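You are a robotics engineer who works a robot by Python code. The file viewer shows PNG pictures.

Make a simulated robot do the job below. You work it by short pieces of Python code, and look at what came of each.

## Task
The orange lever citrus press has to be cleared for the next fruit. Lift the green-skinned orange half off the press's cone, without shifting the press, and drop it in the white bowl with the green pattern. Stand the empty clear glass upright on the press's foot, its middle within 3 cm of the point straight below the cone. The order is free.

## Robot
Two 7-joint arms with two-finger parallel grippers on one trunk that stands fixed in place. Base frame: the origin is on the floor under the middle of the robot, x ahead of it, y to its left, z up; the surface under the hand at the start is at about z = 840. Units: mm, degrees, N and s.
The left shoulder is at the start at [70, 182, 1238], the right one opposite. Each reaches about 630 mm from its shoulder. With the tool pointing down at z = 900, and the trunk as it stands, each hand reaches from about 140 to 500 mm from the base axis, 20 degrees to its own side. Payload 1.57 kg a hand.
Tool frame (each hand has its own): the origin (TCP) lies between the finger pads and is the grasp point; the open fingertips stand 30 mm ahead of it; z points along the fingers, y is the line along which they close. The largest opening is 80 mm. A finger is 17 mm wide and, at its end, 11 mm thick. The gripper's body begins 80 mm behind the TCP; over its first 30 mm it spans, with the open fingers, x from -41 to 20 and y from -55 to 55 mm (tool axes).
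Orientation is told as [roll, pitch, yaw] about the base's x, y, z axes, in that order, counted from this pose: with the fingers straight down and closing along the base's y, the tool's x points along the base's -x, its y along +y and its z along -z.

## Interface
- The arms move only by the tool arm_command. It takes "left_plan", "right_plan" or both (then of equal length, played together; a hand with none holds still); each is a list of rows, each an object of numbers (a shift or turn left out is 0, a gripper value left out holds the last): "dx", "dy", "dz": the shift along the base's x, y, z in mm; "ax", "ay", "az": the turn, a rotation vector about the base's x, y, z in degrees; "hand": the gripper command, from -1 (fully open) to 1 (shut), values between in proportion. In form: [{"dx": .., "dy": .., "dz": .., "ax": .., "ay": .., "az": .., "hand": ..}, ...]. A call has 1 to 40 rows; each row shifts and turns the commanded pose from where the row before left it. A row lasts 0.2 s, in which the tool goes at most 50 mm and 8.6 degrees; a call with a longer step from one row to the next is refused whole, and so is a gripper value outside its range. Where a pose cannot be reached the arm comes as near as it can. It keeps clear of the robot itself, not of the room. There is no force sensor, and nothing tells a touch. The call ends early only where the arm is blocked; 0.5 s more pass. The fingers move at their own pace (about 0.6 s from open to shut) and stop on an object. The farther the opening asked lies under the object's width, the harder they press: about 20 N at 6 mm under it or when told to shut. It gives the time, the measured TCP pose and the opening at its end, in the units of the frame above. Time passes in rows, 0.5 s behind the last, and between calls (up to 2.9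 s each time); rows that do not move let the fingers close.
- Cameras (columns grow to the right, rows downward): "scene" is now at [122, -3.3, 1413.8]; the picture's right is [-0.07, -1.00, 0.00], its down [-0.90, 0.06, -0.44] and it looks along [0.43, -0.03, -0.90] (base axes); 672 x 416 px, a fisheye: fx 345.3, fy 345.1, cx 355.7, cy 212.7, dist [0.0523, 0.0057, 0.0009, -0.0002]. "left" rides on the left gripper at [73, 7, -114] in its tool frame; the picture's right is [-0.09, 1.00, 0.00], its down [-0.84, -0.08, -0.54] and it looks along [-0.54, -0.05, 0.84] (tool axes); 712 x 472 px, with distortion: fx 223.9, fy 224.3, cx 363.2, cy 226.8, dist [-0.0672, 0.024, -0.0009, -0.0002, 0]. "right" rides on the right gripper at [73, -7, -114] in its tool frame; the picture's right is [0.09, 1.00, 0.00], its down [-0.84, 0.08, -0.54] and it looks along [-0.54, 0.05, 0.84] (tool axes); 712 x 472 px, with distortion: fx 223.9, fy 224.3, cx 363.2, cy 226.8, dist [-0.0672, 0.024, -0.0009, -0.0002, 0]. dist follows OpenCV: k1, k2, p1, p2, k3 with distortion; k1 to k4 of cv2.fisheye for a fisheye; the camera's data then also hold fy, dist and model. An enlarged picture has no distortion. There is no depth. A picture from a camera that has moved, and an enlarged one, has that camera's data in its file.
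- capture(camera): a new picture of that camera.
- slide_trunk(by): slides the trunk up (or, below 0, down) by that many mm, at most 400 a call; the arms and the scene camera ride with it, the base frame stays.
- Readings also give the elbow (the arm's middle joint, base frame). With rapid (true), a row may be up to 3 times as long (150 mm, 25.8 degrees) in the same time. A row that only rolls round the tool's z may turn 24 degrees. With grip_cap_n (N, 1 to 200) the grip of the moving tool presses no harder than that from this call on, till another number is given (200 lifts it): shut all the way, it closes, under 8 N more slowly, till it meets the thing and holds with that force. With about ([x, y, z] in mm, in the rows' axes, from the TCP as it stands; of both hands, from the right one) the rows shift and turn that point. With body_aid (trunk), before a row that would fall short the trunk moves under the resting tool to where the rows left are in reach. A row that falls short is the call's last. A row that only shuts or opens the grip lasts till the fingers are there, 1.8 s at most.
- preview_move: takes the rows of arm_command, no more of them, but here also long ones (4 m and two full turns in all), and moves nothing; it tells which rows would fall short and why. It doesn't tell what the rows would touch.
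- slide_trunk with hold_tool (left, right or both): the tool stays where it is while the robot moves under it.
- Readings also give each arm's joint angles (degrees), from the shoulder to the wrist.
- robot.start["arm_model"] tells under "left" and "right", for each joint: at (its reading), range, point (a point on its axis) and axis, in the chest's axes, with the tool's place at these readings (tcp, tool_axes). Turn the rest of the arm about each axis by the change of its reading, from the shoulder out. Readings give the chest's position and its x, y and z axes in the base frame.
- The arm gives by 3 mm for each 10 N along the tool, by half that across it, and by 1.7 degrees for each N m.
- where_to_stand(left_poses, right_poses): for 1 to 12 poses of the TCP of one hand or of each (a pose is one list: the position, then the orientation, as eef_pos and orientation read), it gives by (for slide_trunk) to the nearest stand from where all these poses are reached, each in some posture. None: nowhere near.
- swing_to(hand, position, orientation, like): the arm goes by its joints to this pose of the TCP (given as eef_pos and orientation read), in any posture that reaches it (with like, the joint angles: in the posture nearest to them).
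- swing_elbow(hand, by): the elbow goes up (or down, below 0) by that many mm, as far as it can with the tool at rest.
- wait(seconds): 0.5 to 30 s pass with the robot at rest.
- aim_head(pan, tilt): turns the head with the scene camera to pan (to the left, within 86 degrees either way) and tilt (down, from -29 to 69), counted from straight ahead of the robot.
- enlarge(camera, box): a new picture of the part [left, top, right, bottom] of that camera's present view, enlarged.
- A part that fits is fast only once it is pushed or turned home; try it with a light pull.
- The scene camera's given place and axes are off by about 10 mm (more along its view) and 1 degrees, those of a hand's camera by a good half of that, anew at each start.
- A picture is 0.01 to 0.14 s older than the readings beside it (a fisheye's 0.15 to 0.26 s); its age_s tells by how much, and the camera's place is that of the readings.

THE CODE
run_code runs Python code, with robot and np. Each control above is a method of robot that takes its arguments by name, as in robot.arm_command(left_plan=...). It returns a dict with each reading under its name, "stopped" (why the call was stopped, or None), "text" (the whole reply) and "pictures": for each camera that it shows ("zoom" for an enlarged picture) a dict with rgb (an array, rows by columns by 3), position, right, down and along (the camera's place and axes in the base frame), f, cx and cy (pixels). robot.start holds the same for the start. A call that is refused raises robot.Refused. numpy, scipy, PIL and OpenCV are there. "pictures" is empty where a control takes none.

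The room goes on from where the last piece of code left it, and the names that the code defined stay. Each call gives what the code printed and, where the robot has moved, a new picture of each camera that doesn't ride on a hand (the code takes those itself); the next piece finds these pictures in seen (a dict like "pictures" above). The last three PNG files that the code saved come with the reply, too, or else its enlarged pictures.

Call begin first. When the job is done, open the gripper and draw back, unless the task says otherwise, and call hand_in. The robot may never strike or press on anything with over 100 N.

Request:
begin()

```text
The code runs in /workdir/runs/start0.
t: 0.0
left_eef_pos: [368.6, 269.2, 1212.6]
left_orientation: [-0.1, -0.1, 0.0]
left_width: 79.8
left_joint angles: [-31.9, 137.3, 44.8, 75.7, 127.3, -100.5, 19.9]
left_elbow: [175.0, 322.2, 1373.4]
right_eef_pos: [329.7, -16.2, 1215.4]
right_orientation: [0.0, 0.0, 0.0]
right_width: 80.0
right_joint angles: [124.0, 9.5, -86.7, 77.2, -58.4, 104.9, -107.1]
right_elbow: [252.2, -197.9, 1360.9]
trunk travel left (down, up): [-875.0, 65.0]
chest position: [3.4, 1.3, 1238.7]
chest axes: [[1.0, 0.0, -0.0026], [0.0, 1.0, -0.0012], [0.0026, 0.0012, 1.0]]
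head pan, tilt: [-4.2, 64.1]
at 0 s; pictures: scene
```

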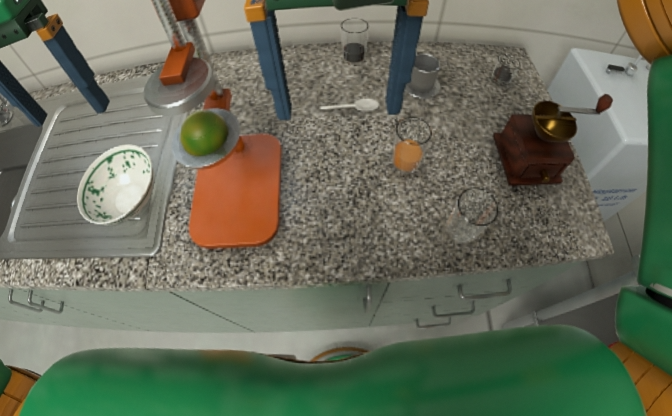

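```python
from PIL import Image
import cv2, json
print({k:(v if k not in('pictures',) else None) for k,v in robot.start.items()})
def save(p,name,scale=1):
    im=Image.fromarray(p['rgb'])
    if scale!=1: im=im.resize((int(im.width*scale),int(im.height*scale)),Image.LANCZOS)
    im.save(name)
L=robot.capture(camera='left'); R=robot.capture(camera='right'); S=robot.capture(camera='scene')
print(L['text'])
L=L['pictures']['left'];R=R['pictures']['right'];S=S['pictures']['scene']
for p in (L,R,S): print({k:v for k,v in p.items() if k!='rgb'})
save(L,'l.png',2);save(R,'r.png',2);save(S,'s.png',2)
```

```text
{'stopped': None, 'text': 't: 0.0\nleft_eef_pos: [368.6, 269.2, 1212.6]\nleft_orientation: [-0.1, -0.1, 0.0]\nleft_width: 79.8\nleft_joint angles: [-31.9, 137.3, 44.8, 75.7, 127.3, -100.5, 19.9]\nleft_elbow: [175.0, 322.2, 1373.4]\nright_eef_pos: [329.7, -16.2, 1215.4]\nright_orientation: [0.0, 0.0, 0.0]\nright_width: 80.0\nright_joint angles: [124.0, 9.5, -86.7, 77.2, -58.4, 104.9, -107.1]\nright_elbow: [252.2, -197.9, 1360.9]\ntrunk travel left (down, up): [-875.0, 65.0]\nchest position: [3.4, 1.3, 1238.7]\nchest axes: [[1.0, 0.0, -0.0026], [0.0, 1.0, -0.0012], [0.0026, 0.0012, 1.0]]\nhead pan, tilt: [-4.2, 64.1]', 't': 0.0, 'left_eef_pos': [368.6, 269.2, 1212.6], 'left_orientation': [-0.1, -0.1, 0.0], 'left_width': 79.8, 'left_joint angles': [-31.9, 137.3, 44.8, 75.7, 127.3, -100.5, 19.9], 'left_elbow': [175.0, 322.2, 1373.4], 'right_eef_pos': [329.7, -16.2, 1215.4], 'right_orientation': [0.0, 0.0, 0.0], 'right_width': 80.0, 'right_joint angles': [124.0, 9.5, -86.7, 77.2, -58.4, 104.9, -107.1], 'right_elbow': [252.2, -197.9, 1360.9], 'trunk travel left (down, up)': [-875.0, 65.0], 'chest position': [3.4, 1.3, 1238.7], 'chest axes': [[1.0, 0.0, -0.0026], [0.0, 1.0, -0.0012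], [0.0026, 0.0012, 1.0]], 'head pan, tilt': [-4.2, 64.1], 'pictures': None, 'arm_model': {'left': {'at': [-31.94, 137.29, 44.83, 75.68, 127.32, -100.49, 19.87], 'range': [[-66.0, 170.0], [-23.0, 147.0], [-147.0, 147.0], [2.0, 144.0], [-164.0, 164.0], [-115.0, 115.0], [-172.0, 172.0]], 'point': [[66.8, 128.3, 0.1], [66.8, 180.6, 0.2], [92.1, 224.9, 41.2], [170.4, 316.9, 137.5], [233.7, 312.9, 162.9], [360.4, 267.1, 188.4], [360.6, 267.1, 133.4]], 'axis': [[0.0, -1.0, -0.0012], [0.85, 0.0006, -0.5268], [-0.3871, -0.6775, -0.6254], [0.3459, 0.5221, -0.7796], [-0.9239, 0.3345, -0.1859], [-0.3399, -0.9405, -0.0029], [-0.0046, -0.0014, 1.0]], 'slides': [False, False, False, False, False, False, False], 'tcp': [361.3, 267.3, -21.6], 'tool_axes': [[-1.0, 0.0, -0.0046], [0.0, 1.0, 0.0014], [0.0046, 0.0014, -1.0]]}, 'right': {'at': [124.03, 9.5, -86.68, 77.18, -58.43, 104.91, -107.07], 'range': [[-66.0, 170.0], [-23.0, 147.0], [-147.0, 147.0], [2.0, 144.0], [-164.0, 164.0], [-115.0, 115.0], [-172.0, 172.0]], 'point': [[66.8, -131.3, -0.2], [66.8, -183.5, -0.2], [120.2, -194.4, 36.1], [247.3, -197.7, 123.9], [282.8, -146.6, 152.1], [321.5, -20.0, 187.9], [321.7, -19.9, 132.9]], 'axis': [[0.0, -1.0, -0.0012], [0.5618, 0.001, -0.8273], [0.8159, -0.1657, 0.5539], [-0.5688, -0.0581, 0.8204], [0.2822, 0.9232, 0.261], [-0.956, 0.2934, -0.0039], [0.0048, 0.0026, -1.0]], 'slides': [False, False, False, False, False, False, False], 'tcp': [322.5, -19.5, -22.1], 'tool_axes': [[-1.0, -0.0003, -0.0048], [-0.0003, 1.0, 0.0026], [0.0048, 0.0026, -1.0]]}}}
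taken
{'position': array([ 294.9,  277.1, 1328.4]), 'right': array([9.250e-02, 9.958e-01, 5.000e-04]), 'down': array([ 0.8369, -0.078 ,  0.5418]), 'along': array([ 0.5395, -0.0497, -0.8405]), 'f': 223.9, 'cx': 363.2, 'cy': 226.8, 'fy': 224.3, 'dist': array([-0.0672,  0.024 , -0.0009, -0.0002,  0.    ]), 'model': 'radial', 'age_s': 0.045}
{'position': array([ 256.9,  -23.3, 1329.6]), 'right': array([-9.290e-02,  9.957e-01,  2.000e-04]), 'down': array([0.8368, 0.0779, 0.542 ]), 'along': array([ 0.5396,  0.0504, -0.8404]), 'f': 223.9, 'cx': 363.2, 'cy': 226.8, 'fy': 224.3, 'dist': array([-0.0672,  0.024 , -0.0009, -0.0002,  0.    ]), 'model': 'radial', 'age_s': 0.017}
{'position': array([ 122. ,   -3.3, 1413.8]), 'right': array([-0.0727, -0.9974,  0.0014]), 'down': array([-0.8981,  0.0648, -0.4351]), 'along': array([ 0.4338, -0.0329, -0.9004]), 'f': 345.3, 'cx': 355.7, 'cy': 212.7, 'fy': 345.1, 'dist': array([ 0.0523,  0.0057,  0.0009, -0.0002]), 'model': 'fisheye', 'age_s': 0.253}
at 0 s; pictures: l.png, r.png, s.png
```

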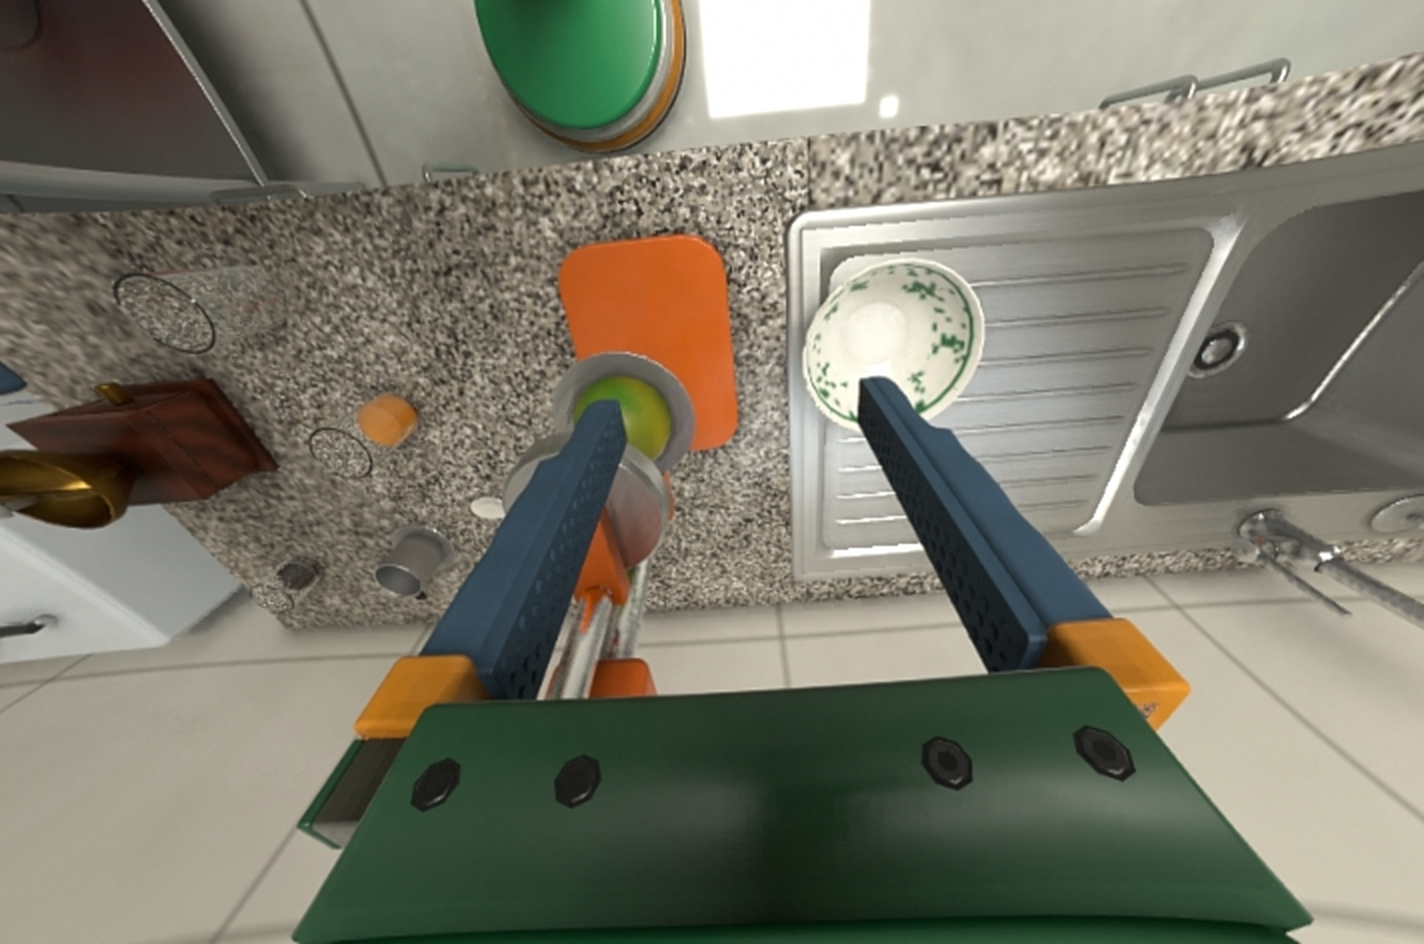

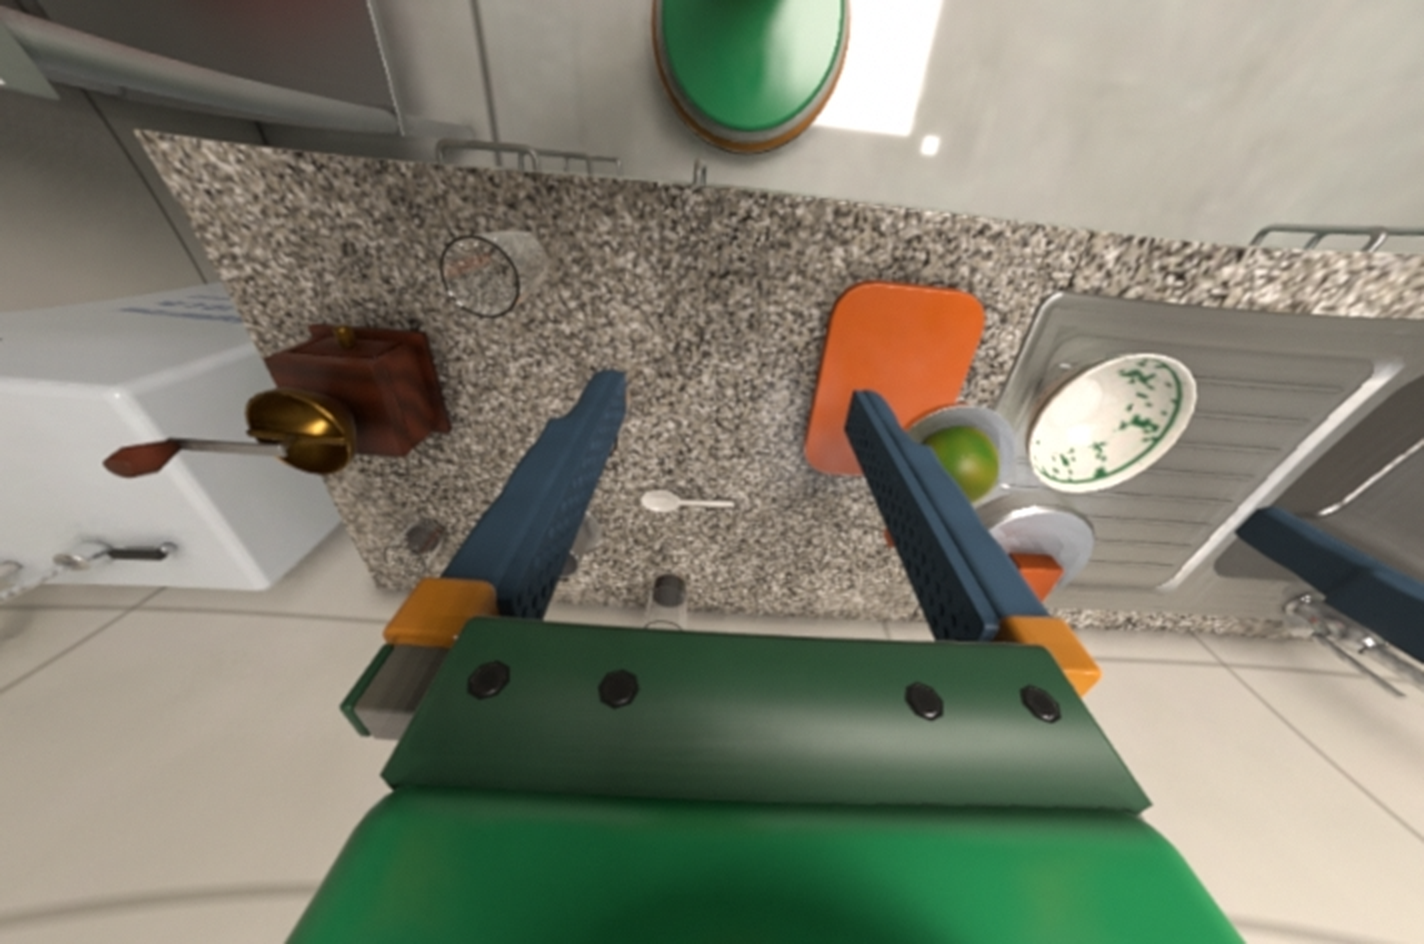

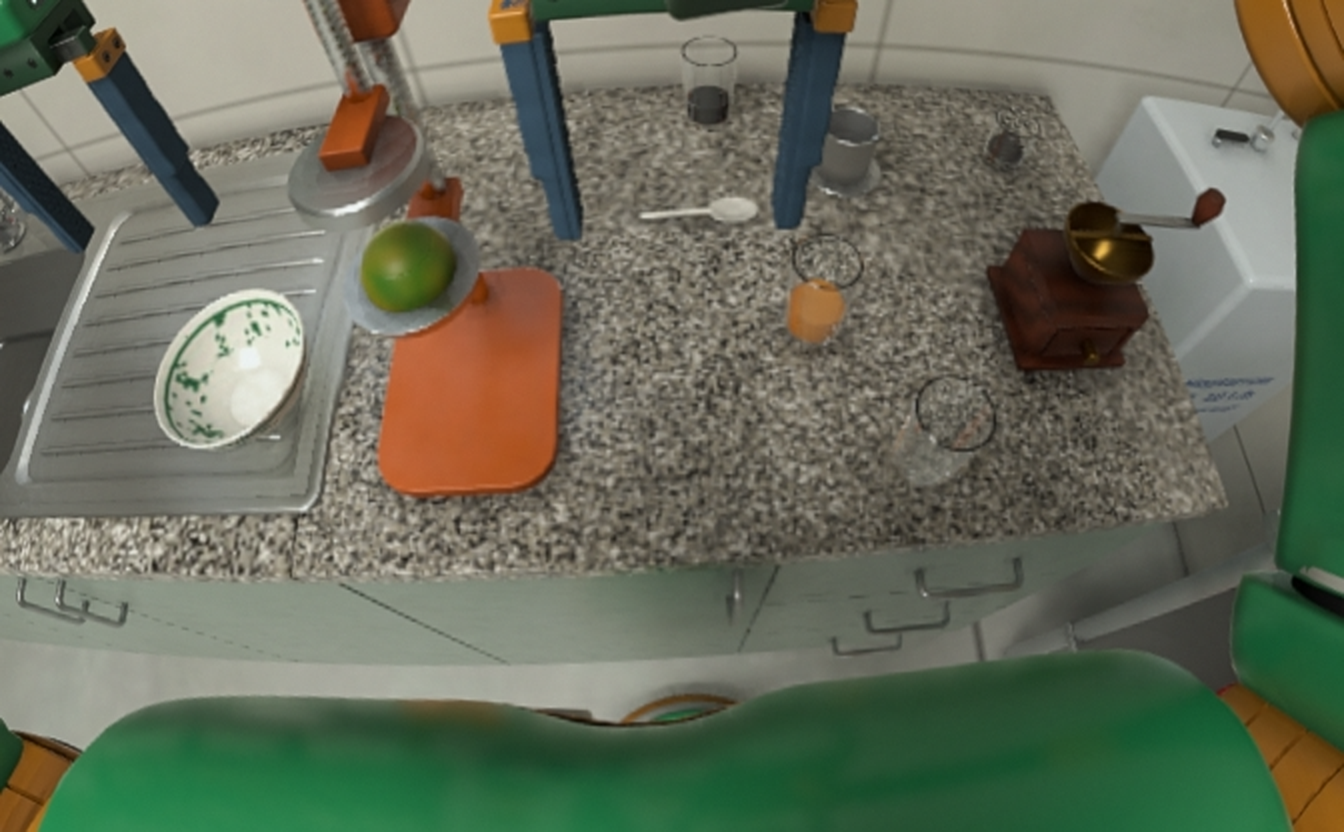

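```python
def ray(p,u,v):
    K=np.array([[p['f'],0,p['cx']],[0,p.get('fy',p['f']),p['cy']],[0,0,1.]])
    pt=np.array([[[u,v]]],float)
    m=p.get('model')
    if m=='fisheye': x,y=cv2.fisheye.undistortPoints(pt,K,np.array(p['dist'],float))[0,0]
    elif m=='radial': x,y=cv2.undistortPointsIter(pt,K,np.array(p['dist'],float),None,None,(3,100,1e-9))[0,0]
    else: x,y=(u-K[0,2])/K[0,0],(v-K[1,2])/K[1,1]
    d=np.array(p['along'])+x*np.array(p['right'])+y*np.array(p['down'])
    return np.array(p['position'],float),d/np.linalg.norm(d)
def proj(p,X):
    X=np.atleast_2d(np.array(X,float))-np.array(p['position'])
    c=np.stack([X@np.array(p['right']),X@np.array(p['down']),X@np.array(p['along'])],1)
    K=np.array([[p['f'],0,p['cx']],[0,p.get('fy',p['f']),p['cy']],[0,0,1.]])
    m=p.get('model')
    if m=='fisheye': return cv2.fisheye.projectPoints(c[None],np.zeros(3),np.zeros(3),K,np.array(p['dist'],float))[0][0]
    d=np.array(p['dist'],float) if m=='radial' else np.zeros(5)
    return cv2.projectPoints(c,np.zeros(3),np.zeros(3),K,d)[0][:,0]
def atz(p,u,v,z):
    o,d=ray(p,u,v); return o+d*(z-o[2])/d[2]
def tri(*obs):
    A=np.zeros((3,3));b=np.zeros(3);rs=[]
    for p,u,v in obs:
        o,d=ray(p,u,v);M=np.eye(3)-np.outer(d,d);A+=M;b+=M@o;rs.append((o,M))
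    X=np.linalg.solve(A,b)
    return X.round(1),[round(float(np.linalg.norm(M@(X-o))),1) for o,M in rs]
np.set_printoptions(suppress=True,precision=1)
def zoom(cam,box,name):
    p=robot.enlarge(camera=cam,box=box)['pictures']['zoom']; save(p,name); return p
Z1=zoom('scene',[130,0,310,260],'z1.png')
Z2=zoom('scene',[380,100,540,260],'z2.png')
Z3=zoom('right',[200,90,300,180],'z3.png')
print({k:v for k,v in Z1.items() if k!='rgb'},Z1['rgb'].shape)
print('spoon',tri((S,733/2,209/2),(R,660/2,501/2),(L,488/2,508/2)))
print('glass rim',tri((S,955/2,413/2),(R,480/2,276/2),(L,165/2,313/2)))
print('glass base',tri((S,930/2,455/2),(R,518/2,260/2),(L,255/2,300/2)))
print('orange',tri((S,407/2,266/2),(R,960/2,462/2),(L,622/2,420/2)))
print('bowl',tri((S,230/2,368/2),(R,1113/2,422/2),(L,895/2,345/2)))
```

```text
{'position': array([ 122. ,   -3.3, 1413.8]), 'right': array([-0.1, -1. ,  0. ]), 'down': array([-0.9,  0.1, -0.4]), 'along': array([ 0.4, -0. , -0.9]), 'f': 702.5, 'cx': 680.8, 'cy': 561.7, 'age_s': 0.253} (672, 672, 3)
spoon (array([634.4, -70. , 876. ]), [6.0, 6.8, 5.8])
glass rim (array([ 347. , -215.6,  948.6]), [4.8, 2.7, 2.8])
glass base (array([ 350.2, -219.9,  864.3]), [7.0, 1.2, 7.3])
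orange (array([ 440.7,  187.7, 1041. ]), [7.6, 8.8, 2.4])
bowl (array([446.7, 423.6, 922.9]), [9.3, 9.5, 2.4])
at 0 s; pictures: z1.png, z2.png, z3.png
```

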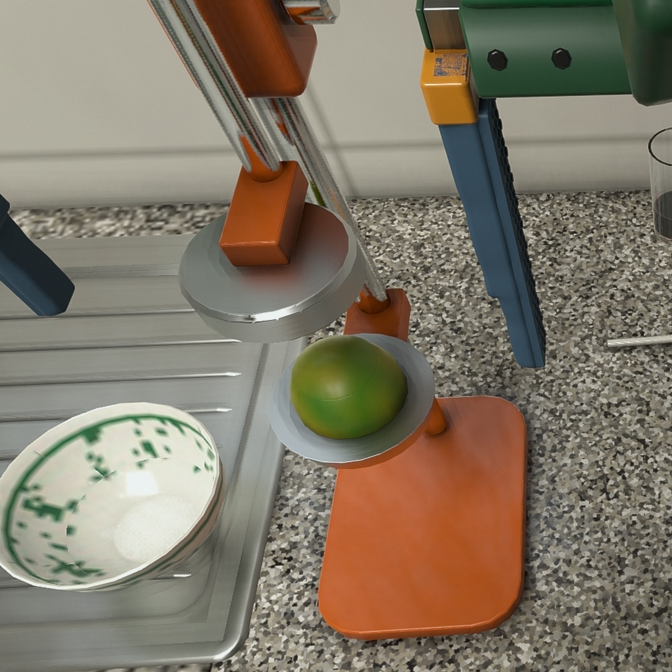

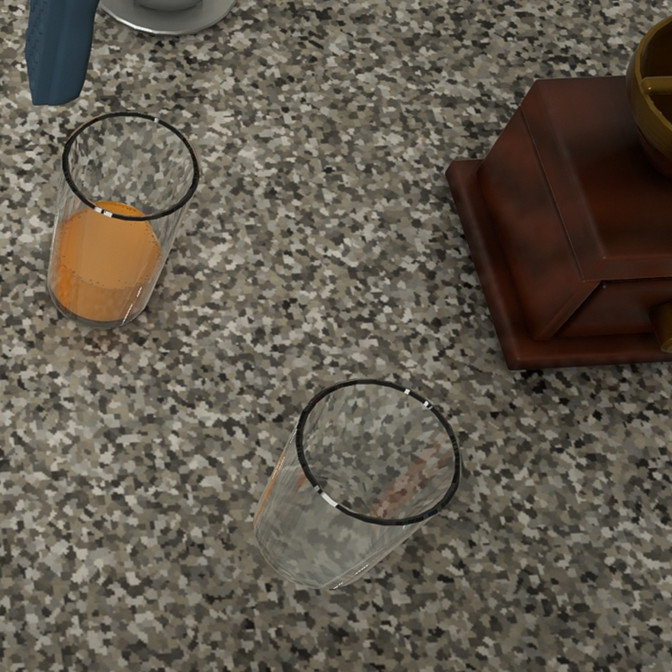

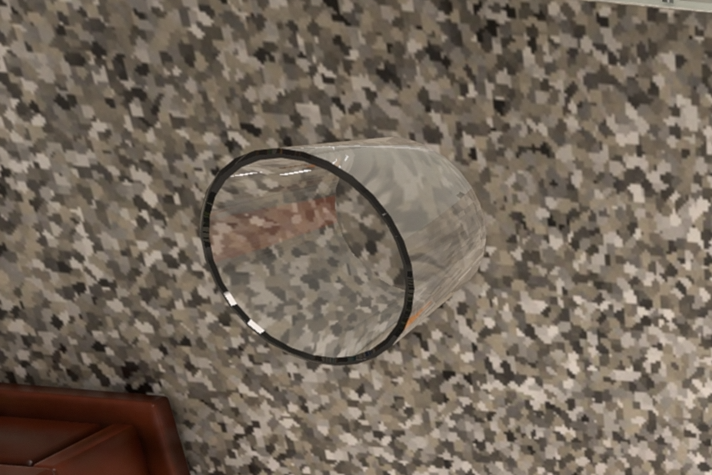

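```python
np.set_printoptions(suppress=True,precision=3)
r=robot.aim_head(pan=25,tilt=30)
print(r['text'])
S2=robot.capture(camera='scene')['pictures']['scene']; save(S2,'s.png',2)
print({k:v for k,v in S2.items() if k!='rgb'})
Z4=zoom('scene',[220,60,500,400],'z1.png')
```

```text
t: 1.4
left_eef_pos: [369.1, 269.4, 1212.4]
left_orientation: [-0.1, 0.0, 0.0]
left_width: 79.8
left_joint angles: [-32.1, 137.4, 44.8, 75.4, 127.3, -100.5, 19.7]
left_elbow: [175.4, 317.8, 1374.7]
right_eef_pos: [329.9, -16.2, 1215.3]
right_orientation: [0.0, 0.1, 0.0]
right_width: 80.0
right_joint angles: [124.0, 9.4, -86.7, 77.0, -58.4, 105.0, -107.2]
right_elbow: [252.2, -197.9, 1360.9]
trunk travel left (down, up): [-875.0, 65.0]
chest position: [3.5, 1.2, 1238.7]
chest axes: [[1.0, 0.0, -0.0027], [0.0, 1.0, -0.0012], [0.0027, 0.0012, 1.0]]
head pan, tilt: [25.0, 30.1]
{'position': array([ 147.7,   45.4, 1466.2]), 'right': array([ 0.423, -0.906, -0.   ]), 'down': array([-0.457, -0.213, -0.864]), 'along': array([ 0.783,  0.365, -0.504]), 'f': 345.3, 'cx': 355.7, 'cy': 212.7, 'fy': 345.1, 'dist': array([ 0.052,  0.006,  0.001, -0.   ]), 'model': 'fisheye', 'age_s': 0.225}
at 1 s; pictures: scene, s.png, z1.png
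```

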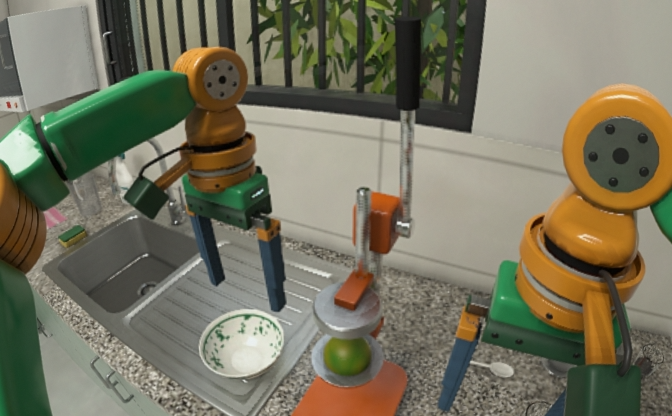

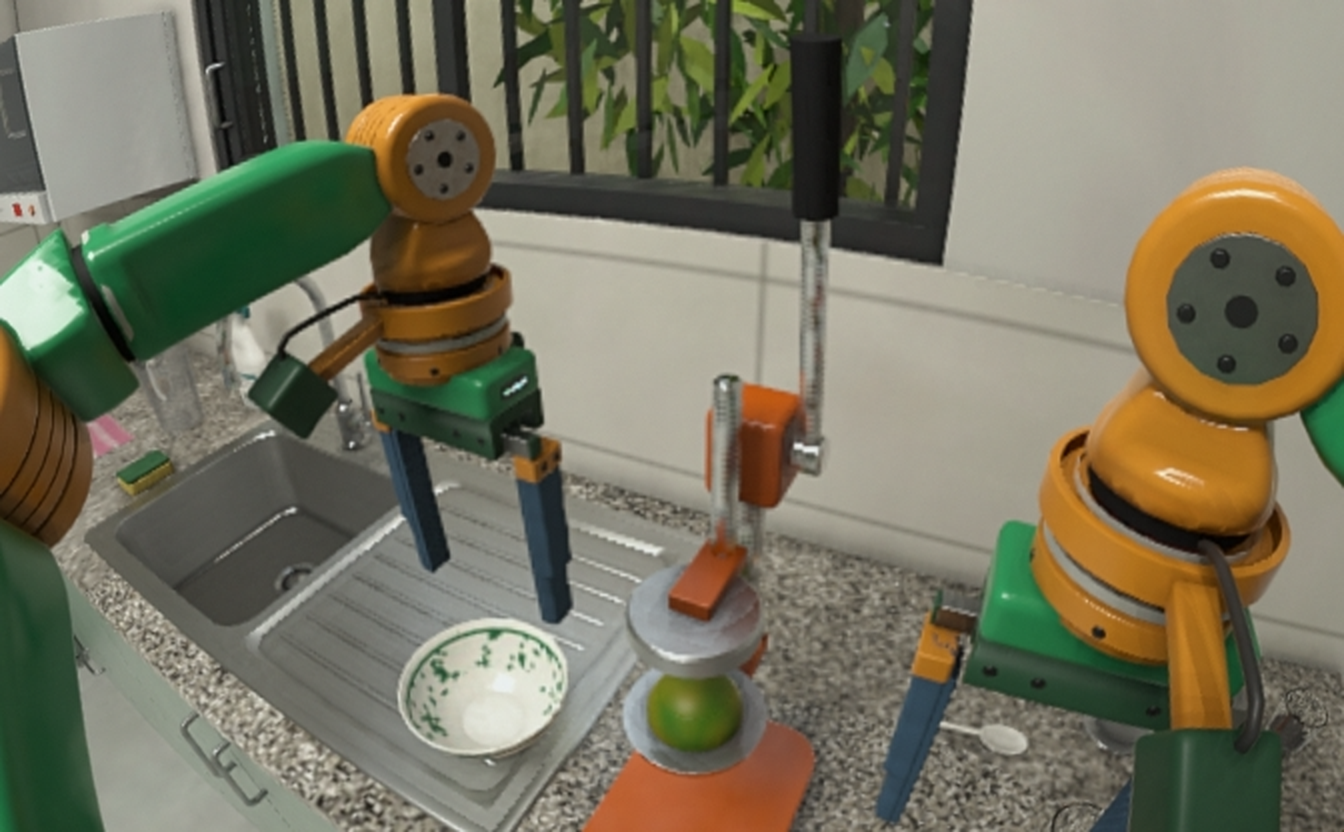

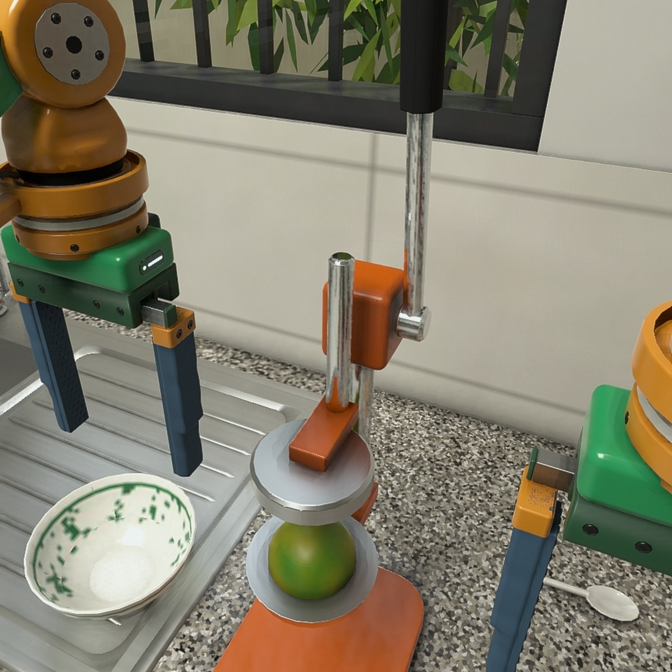

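```python
from scipy.spatial.transform import Rotation as Rot
from scipy.optimize import least_squares
AM=robot.start['arm_model']
R0=np.diag([-1.,1,-1])
def ori2R(o): return Rot.from_euler('xyz',o,degrees=True).as_matrix()@R0
def R2ori(Rm): return Rot.from_matrix(Rm@R0.T).as_euler('xyz',degrees=True)
def fk(h,q,chest=(3.4,1.3,1238.7)):
    m=AM[h];Rc=np.eye(3);t=np.zeros(3);pts=[]
    for i in range(7):
        a=np.array(m['axis'][i]);a=a/np.linalg.norm(a);p=np.array(m['point'][i])
        pts.append(Rc@p+t)
        Ri=Rot.from_rotvec(a*np.radians(q[i]-m['at'][i])).as_matrix()
        t=t+Rc@(p-Ri@p);Rc=Rc@Ri
    tcp=Rc@np.array(m['tcp'])+t
    return tcp+chest,Rc@np.array(m['tool_axes']).T,np.array(pts)+chest
def ik(h,pos,Rm,chestz=1238.7,n=30,seed=0,q0s=None):
    rg=np.array(AM[h]['range']);rs=np.random.RandomState(seed);out=[]
    ch=(3.4,1.3,chestz)
    def f(q):
        p,Rr,_=fk(h,q,ch)
        return np.r_[p-pos,200*Rot.from_matrix(Rr@Rm.T).as_rotvec()]
    for k in range(n if q0s is None else len(q0s)):
        q0=rs.uniform(rg[:,0],rg[:,1]) if q0s is None else np.clip(q0s[k],rg[:,0]+.1,rg[:,1]-.1)
        s=least_squares(f,q0,bounds=(rg[:,0],rg[:,1]),max_nfev=60)
        if np.linalg.norm(s.fun)<1.5:
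            mg=np.min(np.minimum(s.x-rg[:,0],rg[:,1]-s.x))
            out.append((mg,s.x,fk(h,s.x,ch)[2][3]))
    out.sort(key=lambda x:-x[0]);return out
def sideR(yaw,tilt,camtop=True):
    y=np.radians(yaw);t=np.radians(tilt)
    z=np.array([np.cos(y)*np.cos(t),np.sin(y)*np.cos(t),-np.sin(t)])
    x=np.array([np.cos(y)*np.sin(t),np.sin(y)*np.sin(t),np.cos(t)])
    if not camtop:x=-x
    return np.stack([x,np.cross(z,x),z],1)
np.set_printoptions(suppress=True,precision=1)
print('cup top centre',tri((Z1,268,262),(Z4,312,464)))
print('orange',tri((Z1,348,390),(Z4,311,557),(R,960/2,462/2),(L,622/2,420/2)))
for z in (840,855,870):
    print(z,[atz(S,u/2,v/2,z) for u,v in [(380,480),(550,480),(562,275),(640,572),(1225,505)]])
    print(z,[atz(R,u/2,v/2,z) for u,v in [(985,295),(840,283),(805,470),(700,185),(135,130)]])
    print(z,[atz(L,u/2,v/2,z) for u,v in [(720,235),(558,255),(738,445),(600,158)]])
for h,pos,yaw,tilt in [('left',(440,188,1040),0,0),('left',(440,188,1040),-20,0),('left',(300,230,1080),-20,0),('right',(347,-216,910),45,15),('right',(440,188,920),45,15)]:
  for ct in (True,False):
    print(h,pos,yaw,tilt,ct)
    for s in ik(h,np.array(pos),sideR(yaw,tilt,ct),chestz=1238.7 if h=='left' else 1150,n=12)[:4]: print('   ',round(s[0]),s[1],s[2])
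```

```text
cup top centre (array([ 394.6,  167.2, 1184.2]), [3.4, 3.4])
orange (array([ 437.6,  188.6, 1039. ]), [8.4, 9.7, 7.1, 6.2])
840 [array([363.7, 293.7, 840. ]), array([354.3, 125.2, 840. ]), array([587. , 121.2, 840. ]), array([264.9,  46.2, 840. ]), array([ 269.2, -546.4,  840. ])]
840 [array([342.4, 266.1, 840. ]), array([347.2, 105.7, 840. ]), array([587.4, 113. , 840. ]), array([271. , -47.2, 840. ]), array([ 276.4, -557.3,  840. ])]
840 [array([349.9, 265.8, 840. ]), array([351.8,  98.7, 840. ]), array([596.7, 264.2, 840. ]), array([272.9, 161.5, 840. ])]
855 [array([357.3, 285.9, 855. ]), array([348.2, 121.8, 855. ]), array([574.8, 117.9, 855. ]), array([261.2,  44.9, 855. ]), array([ 265.4, -532.2,  855. ])]
855 [array([339.7, 257.2, 855. ]), array([344.5, 101.7, 855. ]), array([577.3, 108.8, 855. ]), array([270.6, -46.4, 855. ]), array([ 275.8, -541. ,  855. ])]
855 [array([348.2, 266.2, 855. ]), array([350. , 104.2, 855. ]), array([587.5, 264.6, 855. ]), array([273.6, 165. , 855. ])]
870 [array([351. , 278.1, 870. ]), array([342.1, 118.4, 870. ]), array([562.7, 114.7, 870. ]), array([257.4,  43.6, 870. ]), array([ 261.5, -518. ,  870. ])]
870 [array([337.1, 248.4, 870. ]), array([341.7,  97.8, 870. ]), array([567.2, 104.7, 870. ]), array([270.2, -45.7, 870. ]), array([ 275.2, -524.6,  870. ])]
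870 [array([346.5, 266.5, 870. ]), array([348.3, 109.6, 870. ]), array([578.2, 265. , 870. ]), array([274.3, 168.6, 870. ])]
left (440, 188, 1040) 0 0 True
    26 [ 10.4  51.8 -55.1 117.9 -59.9 -56.7 -77.4] [ 110.   342.3 1094.5]
    26 [  6.2  49.7 -49.6 117.9 -60.6 -53.7 -79.5] [ 101.6  337.7 1087.6]
    26 [ -8.9  35.5 -26.9 117.9 -61.5 -36.7 -92.6] [  61.9  300.7 1054.6]
    26 [ -13.6   25.5  -17.1  117.9  -58.2  -26.7 -103.6] [  44.6  270.3 1039.7]
left (440, 188, 1040) 0 0 False
    26 [  7.7  50.5 -51.5 117.9 119.6  54.8 -78.7] [ 104.6  339.5 1090.1]
    26 [-15.1  20.1 -12.7 117.9 -53.9 -21.7  68.2] [  37.8  252.7 1033.7]
    26 [ 20.6  55.1 -67.8 118.3 -57.6 -63.1 106.4] [ 128.3  349.3 1109.5]
    15 [ -16.5   -7.7    6.9  117.9 -142.4   14.4  137.9] [  30.3  155.7 1024.7]
left (440, 188, 1040) -20 0 True
    33 [  3.4  62.2 -42.9 111.2 -84.9 -29.1 -43.9] [  93.5  368.  1125. ]
    33 [  9.8  64.8 -51.7 111.2 -83.1 -33.3 -43. ] [ 102.6  372.2 1134.5]
    33 [ 37.3  69.1 -85.8 111.2 -78.  -45.4 -39.8] [ 131.4  378.  1161.7]
    33 [-14.9  34.4  -5.2 111.2 -62.3   4.1 -86.2] [  45.4  303.9 1058.2]
left (440, 188, 1040) -20 0 False
    33 [ 14.6  66.2 -57.9 111.2  98.   35.9 -42.4] [ 108.4  374.2 1140.3]
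    13 [  -5.4   -9.9   29.6  111.2 -105.1   52.7  104.8] [  69.6  155.6 1021. ]
    2 [ -14.3   38.5   -8.7  111.2 -155.7   -2.2 -170.2] [  49.3  315.5 1066. ]
    1 [  4.2 -22.2  44.  111.2  67.7 -68.3 -81.3] [ 101.8  114.  1032.6]
left (300, 230, 1080) -20 0 True
    9 [-14.4 100.6 -66.9 135.3 -98.5 -74.2 -32.5] [  83.5  400.3 1256.3]
    9 [ -7.5 100.1 -73.  135.3 -99.  -72.8 -32.3] [  78.8  400.5 1255.6]
    7 [ -59.4   19.7   31.7  135.3  -40.6   26.9 -103.8] [ -93.2  266.8 1119.6]
left (300, 230, 1080) -20 0 False
    9 [ -2.   99.8 -77.9 135.1  80.4  71.8 -31.9] [  75.3  400.7 1254.7]
    9 [139.7  75.8 135.2 135.1  83.9  81.2 -33.4] [ 107.   397.4 1258. ]
    8 [  25.3   99.9 -102.4  135.6 -101.   -66.8  148.4] [  58.8  400.7 1251.7]
    2 [-63.7  26.5  29.4 135.3 -22.2  22.5  59. ] [ -91.7  289.4 1136.9]
right (347, -216, 910) 45 15 True
    27 [  63.3   88.  -118.4  105.9 -137.5  -38.6   15.6] [  90.  -399.7 1127.7]
    26 [ -40.2   65.2    6.1  105.9  -15.5   31.7 -117.7] [  29.8 -381.4 1066.7]
    25 [  29.1   88.2  -83.3  105.9 -139.5  -37.8   17.1] [  86.7 -399.7 1125.4]
    22 [  -3.2   87.7  -50.   105.9 -141.7  -36.9   18.8] [  83.2 -399.7 1122.8]
right (347, -216, 910) 45 15 False
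    19 [  72.3   87.7 -127.9  105.9   43.3   39.    15. ] [  91.3 -399.6 1128.5]
    15 [ -32.9   84.6  -17.4  105.9 -148.6  -34.8 -155.9] [  73.6 -398.9 1115.1]
    15 [ -31.1   85.1  -19.6  105.9 -147.6  -35.  -156.7] [  74.9 -399.1 1116.2]
    2 [   9.4   -6.2   63.1  106.    68.  -113.2  -80.4] [ 116.6 -178.4  935.2]
right (440, 188, 920) 45 15 True
    19 [ 54.7  -3.7 -93.6  72.5 -22.7 -35.  -92.8] [ 246.3 -145.7 1023.9]
    19 [  44.1   -4.4  -79.1   72.5  -21.   -30.7 -112.2] [ 224.1 -143.5  998. ]
    18 [  41.5   -5.   -75.5   72.5  -20.   -29.7 -117.6] [ 217.9 -141.6  992.4]
    1 [ 35.2  -7.1 -66.5  72.6 163.2  27.5  48.2] [ 201.5 -134.6  980.4]
right (440, 188, 920) 45 15 False
    19 [ 49.6  -3.5 -86.9  72.5 -23.  -32.6  79.1] [ 236.3 -146.4 1010.7]
    17 [ 37.4  -6.3 -69.6  72.5 -18.1 -28.2  53.3] [ 207.2 -137.4  984.1]
    17 [ 37.   -6.4 -69.1  72.5 -17.9 -28.   52.5] [ 206.2 -136.9  983.5]
    16 [ 34.6  -7.4 -65.6  72.5 -16.4 -27.2  46.7] [ 199.7 -133.7  979.2]
at 1 s; pictures: none, as the robot has not moved
```

```python
import time
ST={}
def upd(r):
    for k in r:
        if k not in('pictures','text'): ST[k]=r[k]
    return r
upd(r)
def cur(h): return np.array(ST[h+'_eef_pos'],float),ori2R(ST[h+'_orientation'])
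def rows_between(p0,Ra,p1,Rb,step=30,ang=7,hand=None):
    rv=Rot.from_matrix(Rb@Ra.T).as_rotvec(degrees=True);d=np.array(p1,float)-p0
    n=max(1,int(np.ceil(max(np.linalg.norm(d)/step,np.linalg.norm(rv)/ang))))
    row=dict(dx=d[0]/n,dy=d[1]/n,dz=d[2]/n,ax=rv[0]/n,ay=rv[1]/n,az=rv[2]/n)
    row={k:float(v) for k,v in row.items()}
    if hand is not None: row['hand']=hand
    return [dict(row) for _ in range(n)]
def plan(h,wps,step=30,ang=7,start=None):
    p,Rm=cur(h) if start is None else start;rows=[]
    for q,Rq in wps:
        q=p if q is None else np.array(q,float);Rq=Rm if Rq is None else Rq
        rows+=rows_between(p,Rm,q,Rq,step,ang);p,Rm=q,Rq
    return rows
def prev(h,wps):
    rows=plan(h,wps,step=100,ang=30)
    t=robot.preview_move(**{h+'_plan':rows})['text'];print(len(rows),t)
def show(h):
    p,Rm=cur(h);print(h,'t',ST['t'],p,'z',Rm[:,2].round(3).tolist(),'x',Rm[:,0].round(3).tolist(),'w',ST[h+'_width'],'q',ST[h+'_joint angles'],'elb',ST[h+'_elbow'],'chest',ST['chest position'][2],'stopped',ST['stopped'])
def go(h,wps,step=30,ang=7,**kw):
    rows=plan(h,wps,step,ang)
    for i in range(0,len(rows),40):
        r=upd(robot.arm_command(**{h+'_plan':rows[i:i+40]},**kw))
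        if r['stopped']: print(r['text']);break
    show(h);return r
def Rz(a): return Rot.from_euler('z',a,degrees=True).as_matrix()
print('L a');prev('left',[((300,380,1215),R0),(None,Rz(90)@R0),(None,Rz(150)@R0),((320,330,1100),sideR(-30,10))])
print('L b');prev('left',[((300,380,1215),R0),(None,Rz(-100)@R0),(None,Rz(-210)@R0),((320,330,1100),sideR(-30,10))])
print('R a');prev('right',[((300,-200,1200),R0),(None,Rz(100)@R0),(None,Rz(225)@R0),((320,-200,1100),sideR(45,20))])
print('R b');prev('right',[((300,-200,1200),R0),(None,Rz(-70)@R0),(None,Rz(-135)@R0),((320,-200,1100),sideR(45,20))])
```

```text
L a
11 every row is in reach
L b
13 left hand would fall short: row 9, 10, 11, 12, 13 (row 9: joint 6, 7 at its end (1 is at the shoulder); short by 1.0 mm and 5.0 degrees; another posture of the arm reaches the last pose; with body_aid the robot looks for a place from which the rows are in reach)
R a
14 right hand would fall short: row 5, 6, 7, 8, 9, 10, 11, 12, 13, 14 (row 5: the arm would meet the robot's body; short by 0.0 mm and 23.0 degrees; another posture of the arm reaches the last pose; with body_aid the robot looks for a place from which the rows are in reach)
R b
11 every row is in reach
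at 1 s; pictures: scene
```

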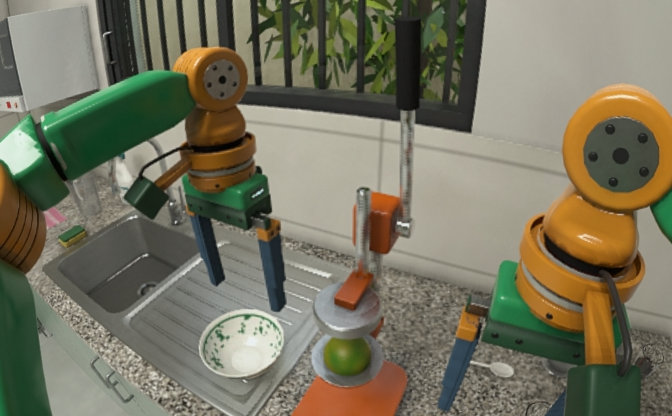

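```python
CAL={'left':[],'right':[],'scene':[]}
def snap(h,name=None,keep=True):
    r=robot.capture(camera=h);p=r['pictures'][h]
    if h!='scene': p['tcp'],p['Rt']=cur(h)
    if keep: CAL[h].append(p)
    if name: save(p,name,2)
    return p
snap('left');snap('right')
go('left',[((300,380,1215),R0)]);snap('left')
go('left',[((300,380,1215),Rz(50)@R0)]);snap('left')
go('left',[((300,380,1215),Rz(100)@R0)]);snap('left')
go('left',[((300,380,1215),Rz(150)@R0)]);snap('left','l.png')
go('right',[((330,-110,1130),R0)]);snap('right')
go('right',[((330,-220,1130),R0)]);snap('right','r0.png')
go('right',[((300,-200,1200),Rz(-45)@R0)]);snap('right')
go('right',[((300,-200,1200),Rz(-90)@R0)]);snap('right')
go('right',[((300,-200,1200),Rz(-135)@R0)]);snap('right','r.png')
r=upd(robot.aim_head(pan=0,tilt=55))
```

```text
left t 2.9 [ 298.5  381.4 1214.1] z [0.002, -0.007, -1.0] x [-1.0, 0.0, -0.002] w 79.8 q [-6.6, 123.1, 19.4, 78.2, 121.4, -105.8, 0.4] elb [105.0, 363.6, 1363.4] chest 1237.5 stopped None
left t 5.7 [ 298.9  378.6 1216.8] z [-0.008, 0.007, -1.0] x [-0.645, -0.764, 0.0] w 79.8 q [-4.9, 128.3, 12.1, 78.7, 126.5, -101.9, 48.2] elb [103.8, 350.2, 1376.0] chest 1236.7 stopped None
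left t 7.7 [ 299.9  378.4 1214.7] z [-0.002, -0.0, -1.0] x [0.181, -0.984, -0.0] w 79.8 q [-3.4, 133.4, 3.5, 78.5, 132.8, -97.1, 94.4] elb [99.1, 341.7, 1388.5] chest 1236.7 stopped None
left t 9.7 [ 298.6  380.2 1216. ] z [-0.002, 0.003, -1.0] x [0.863, -0.505, -0.003] w 79.8 q [-3.2, 134.0, 2.2, 78.6, 133.3, -96.3, 143.0] elb [100.6, 338.4, 1387.0] chest 1237.0 stopped None
right t 11.2 [ 330.5 -111.8 1129.7] z [-0.002, 0.002, -1.0] x [-1.0, -0.002, 0.002] w 80.0 q [112.8, 36.6, -91.5, 107.2, -68.9, 95.9, -108.6] elb [245.2, -293.9, 1310.4] chest 1238.1 stopped None
right t 12.6 [ 329.9 -219.2 1130.4] z [0.003, 0.003, -1.0] x [-1.0, -0.002, -0.003] w 80.0 q [114.8, 59.9, -93.3, 109.7, -72.1, 102.5, -128.6] elb [188.7, -361.1, 1290.9] chest 1236.5 stopped None
right t 14.5 [ 300.4 -200.  1199.5] z [-0.003, -0.007, -1.0] x [-0.703, 0.711, -0.003] w 80.0 q [132.4, 54.2, -96.9, 107.0, -57.5, 108.9, -78.0] elb [180.0, -346.2, 1335.2] chest 1238.0 stopped None
right t 17.0 [ 297.3 -201.4 1200. ] z [0.0, 0.0, -1.0] x [-0.003, 1.0, 0.0] w 80.0 q [137.8, 54.3, -103.0, 107.4, -55.7, 106.5, -35.2] elb [170.9, -347.2, 1339.7] chest 1237.8 stopped None
right t 18.8 [ 301.2 -199.4 1201.4] z [0.002, -0.005, -1.0] x [0.71, 0.705, -0.002] w 80.0 q [142.4, 52.6, -109.5, 106.9, -54.2, 103.5, 8.2] elb [166.8, -343.1, 1355.2] chest 1238.1 stopped None
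at 20 s; pictures: scene, l.png, r0.png, r.png
```

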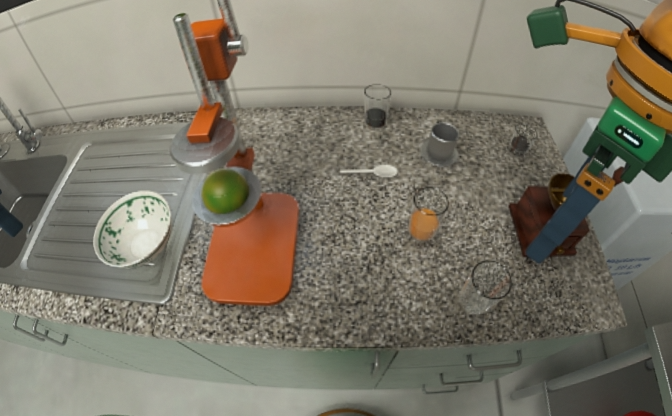

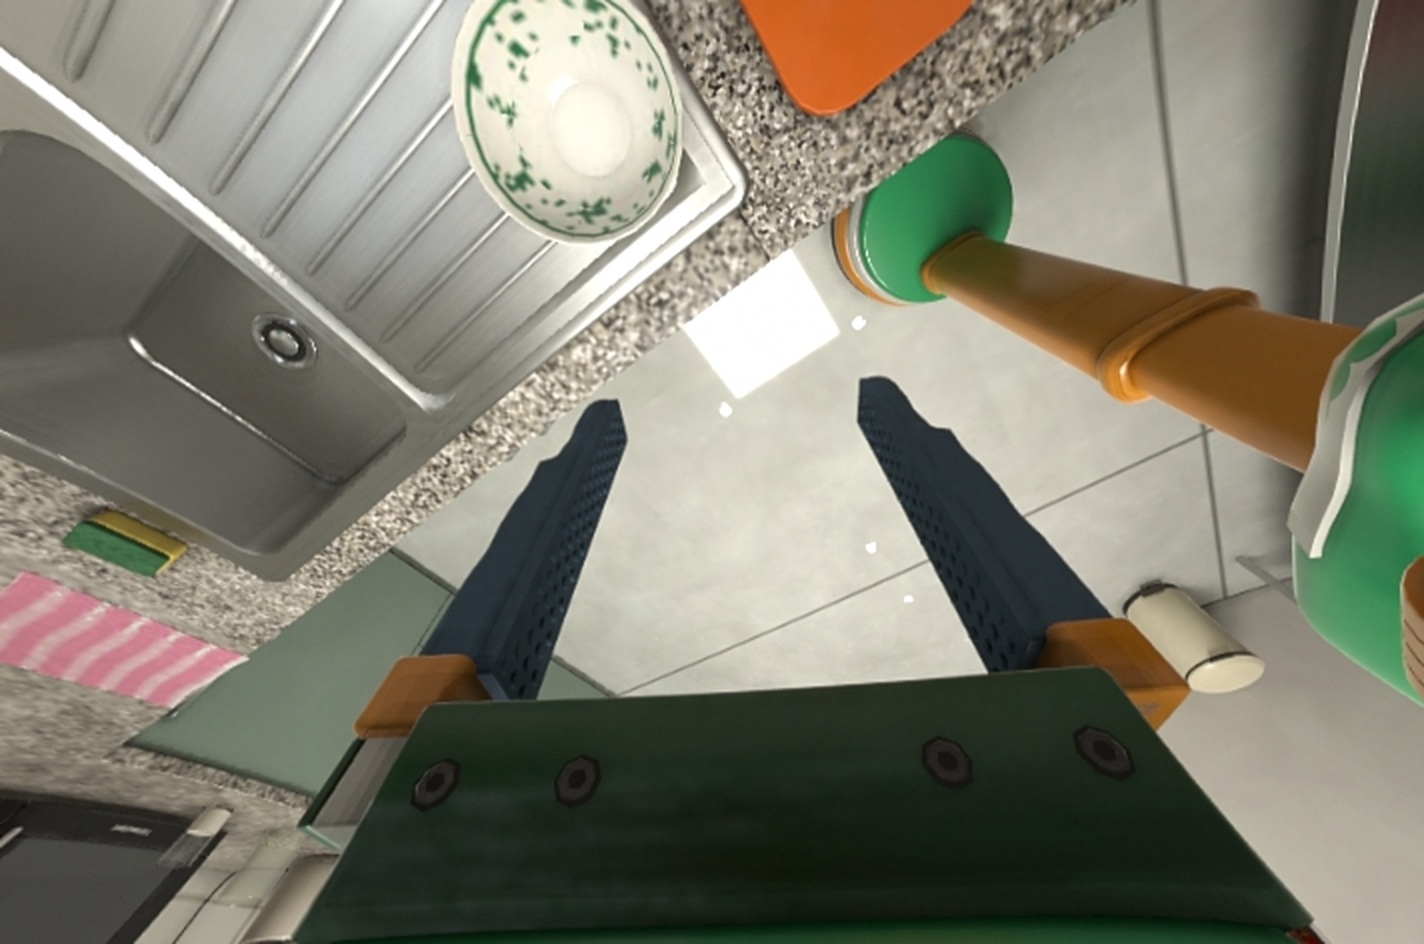

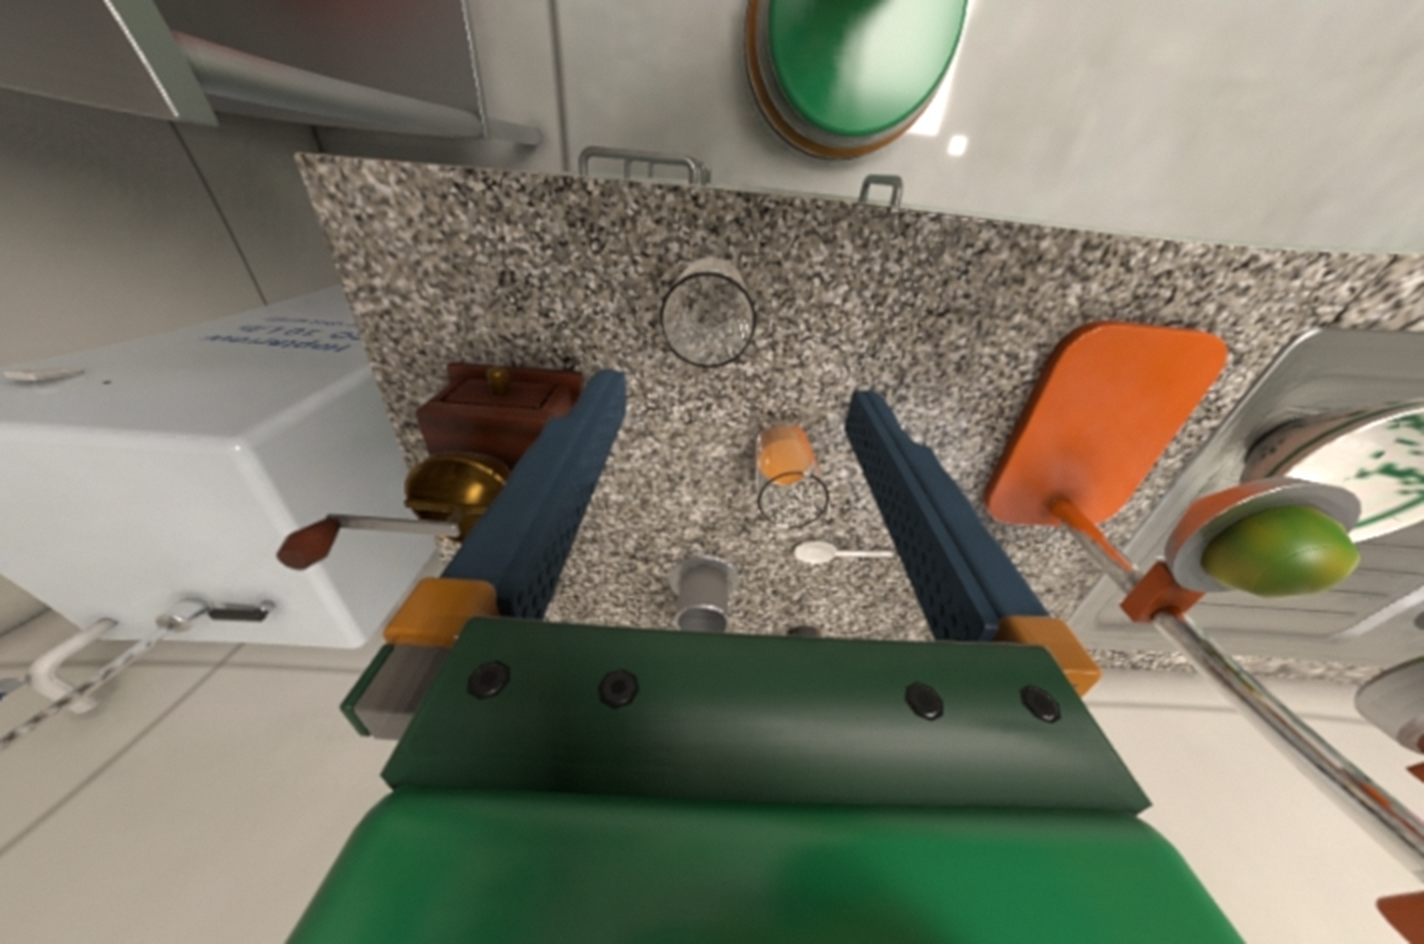

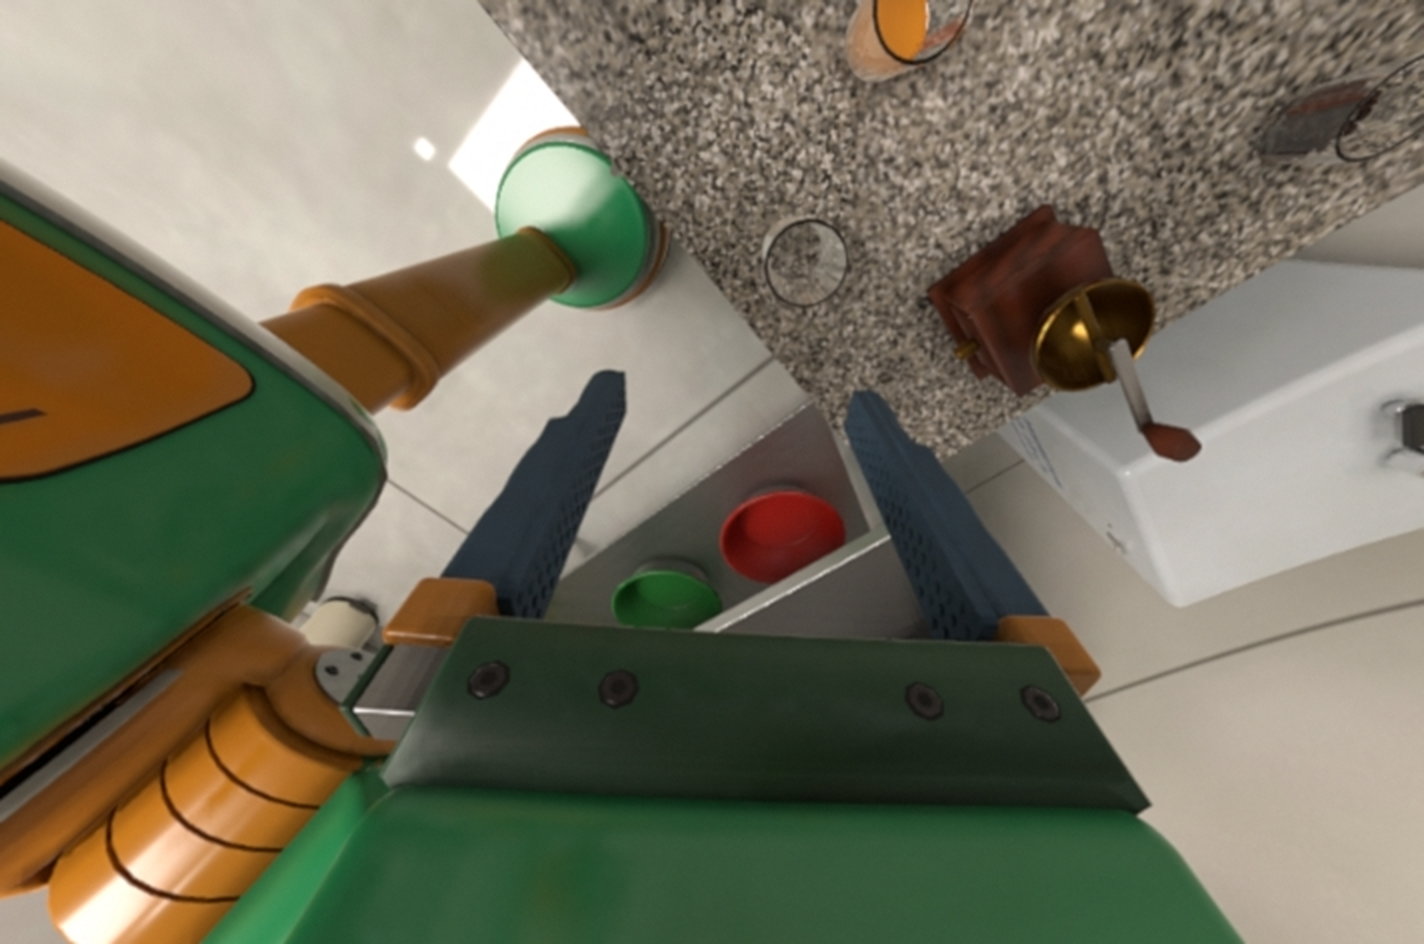

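```python
snap('scene')
upd(robot.aim_head(pan=-75,tilt=55));T1=snap('scene','s1.png',keep=False)
upd(robot.aim_head(pan=75,tilt=55));T2=snap('scene','s2.png',keep=False)
upd(robot.aim_head(pan=0,tilt=55))
```

```text
at 27 s; pictures: scene, s1.png, s2.png
```

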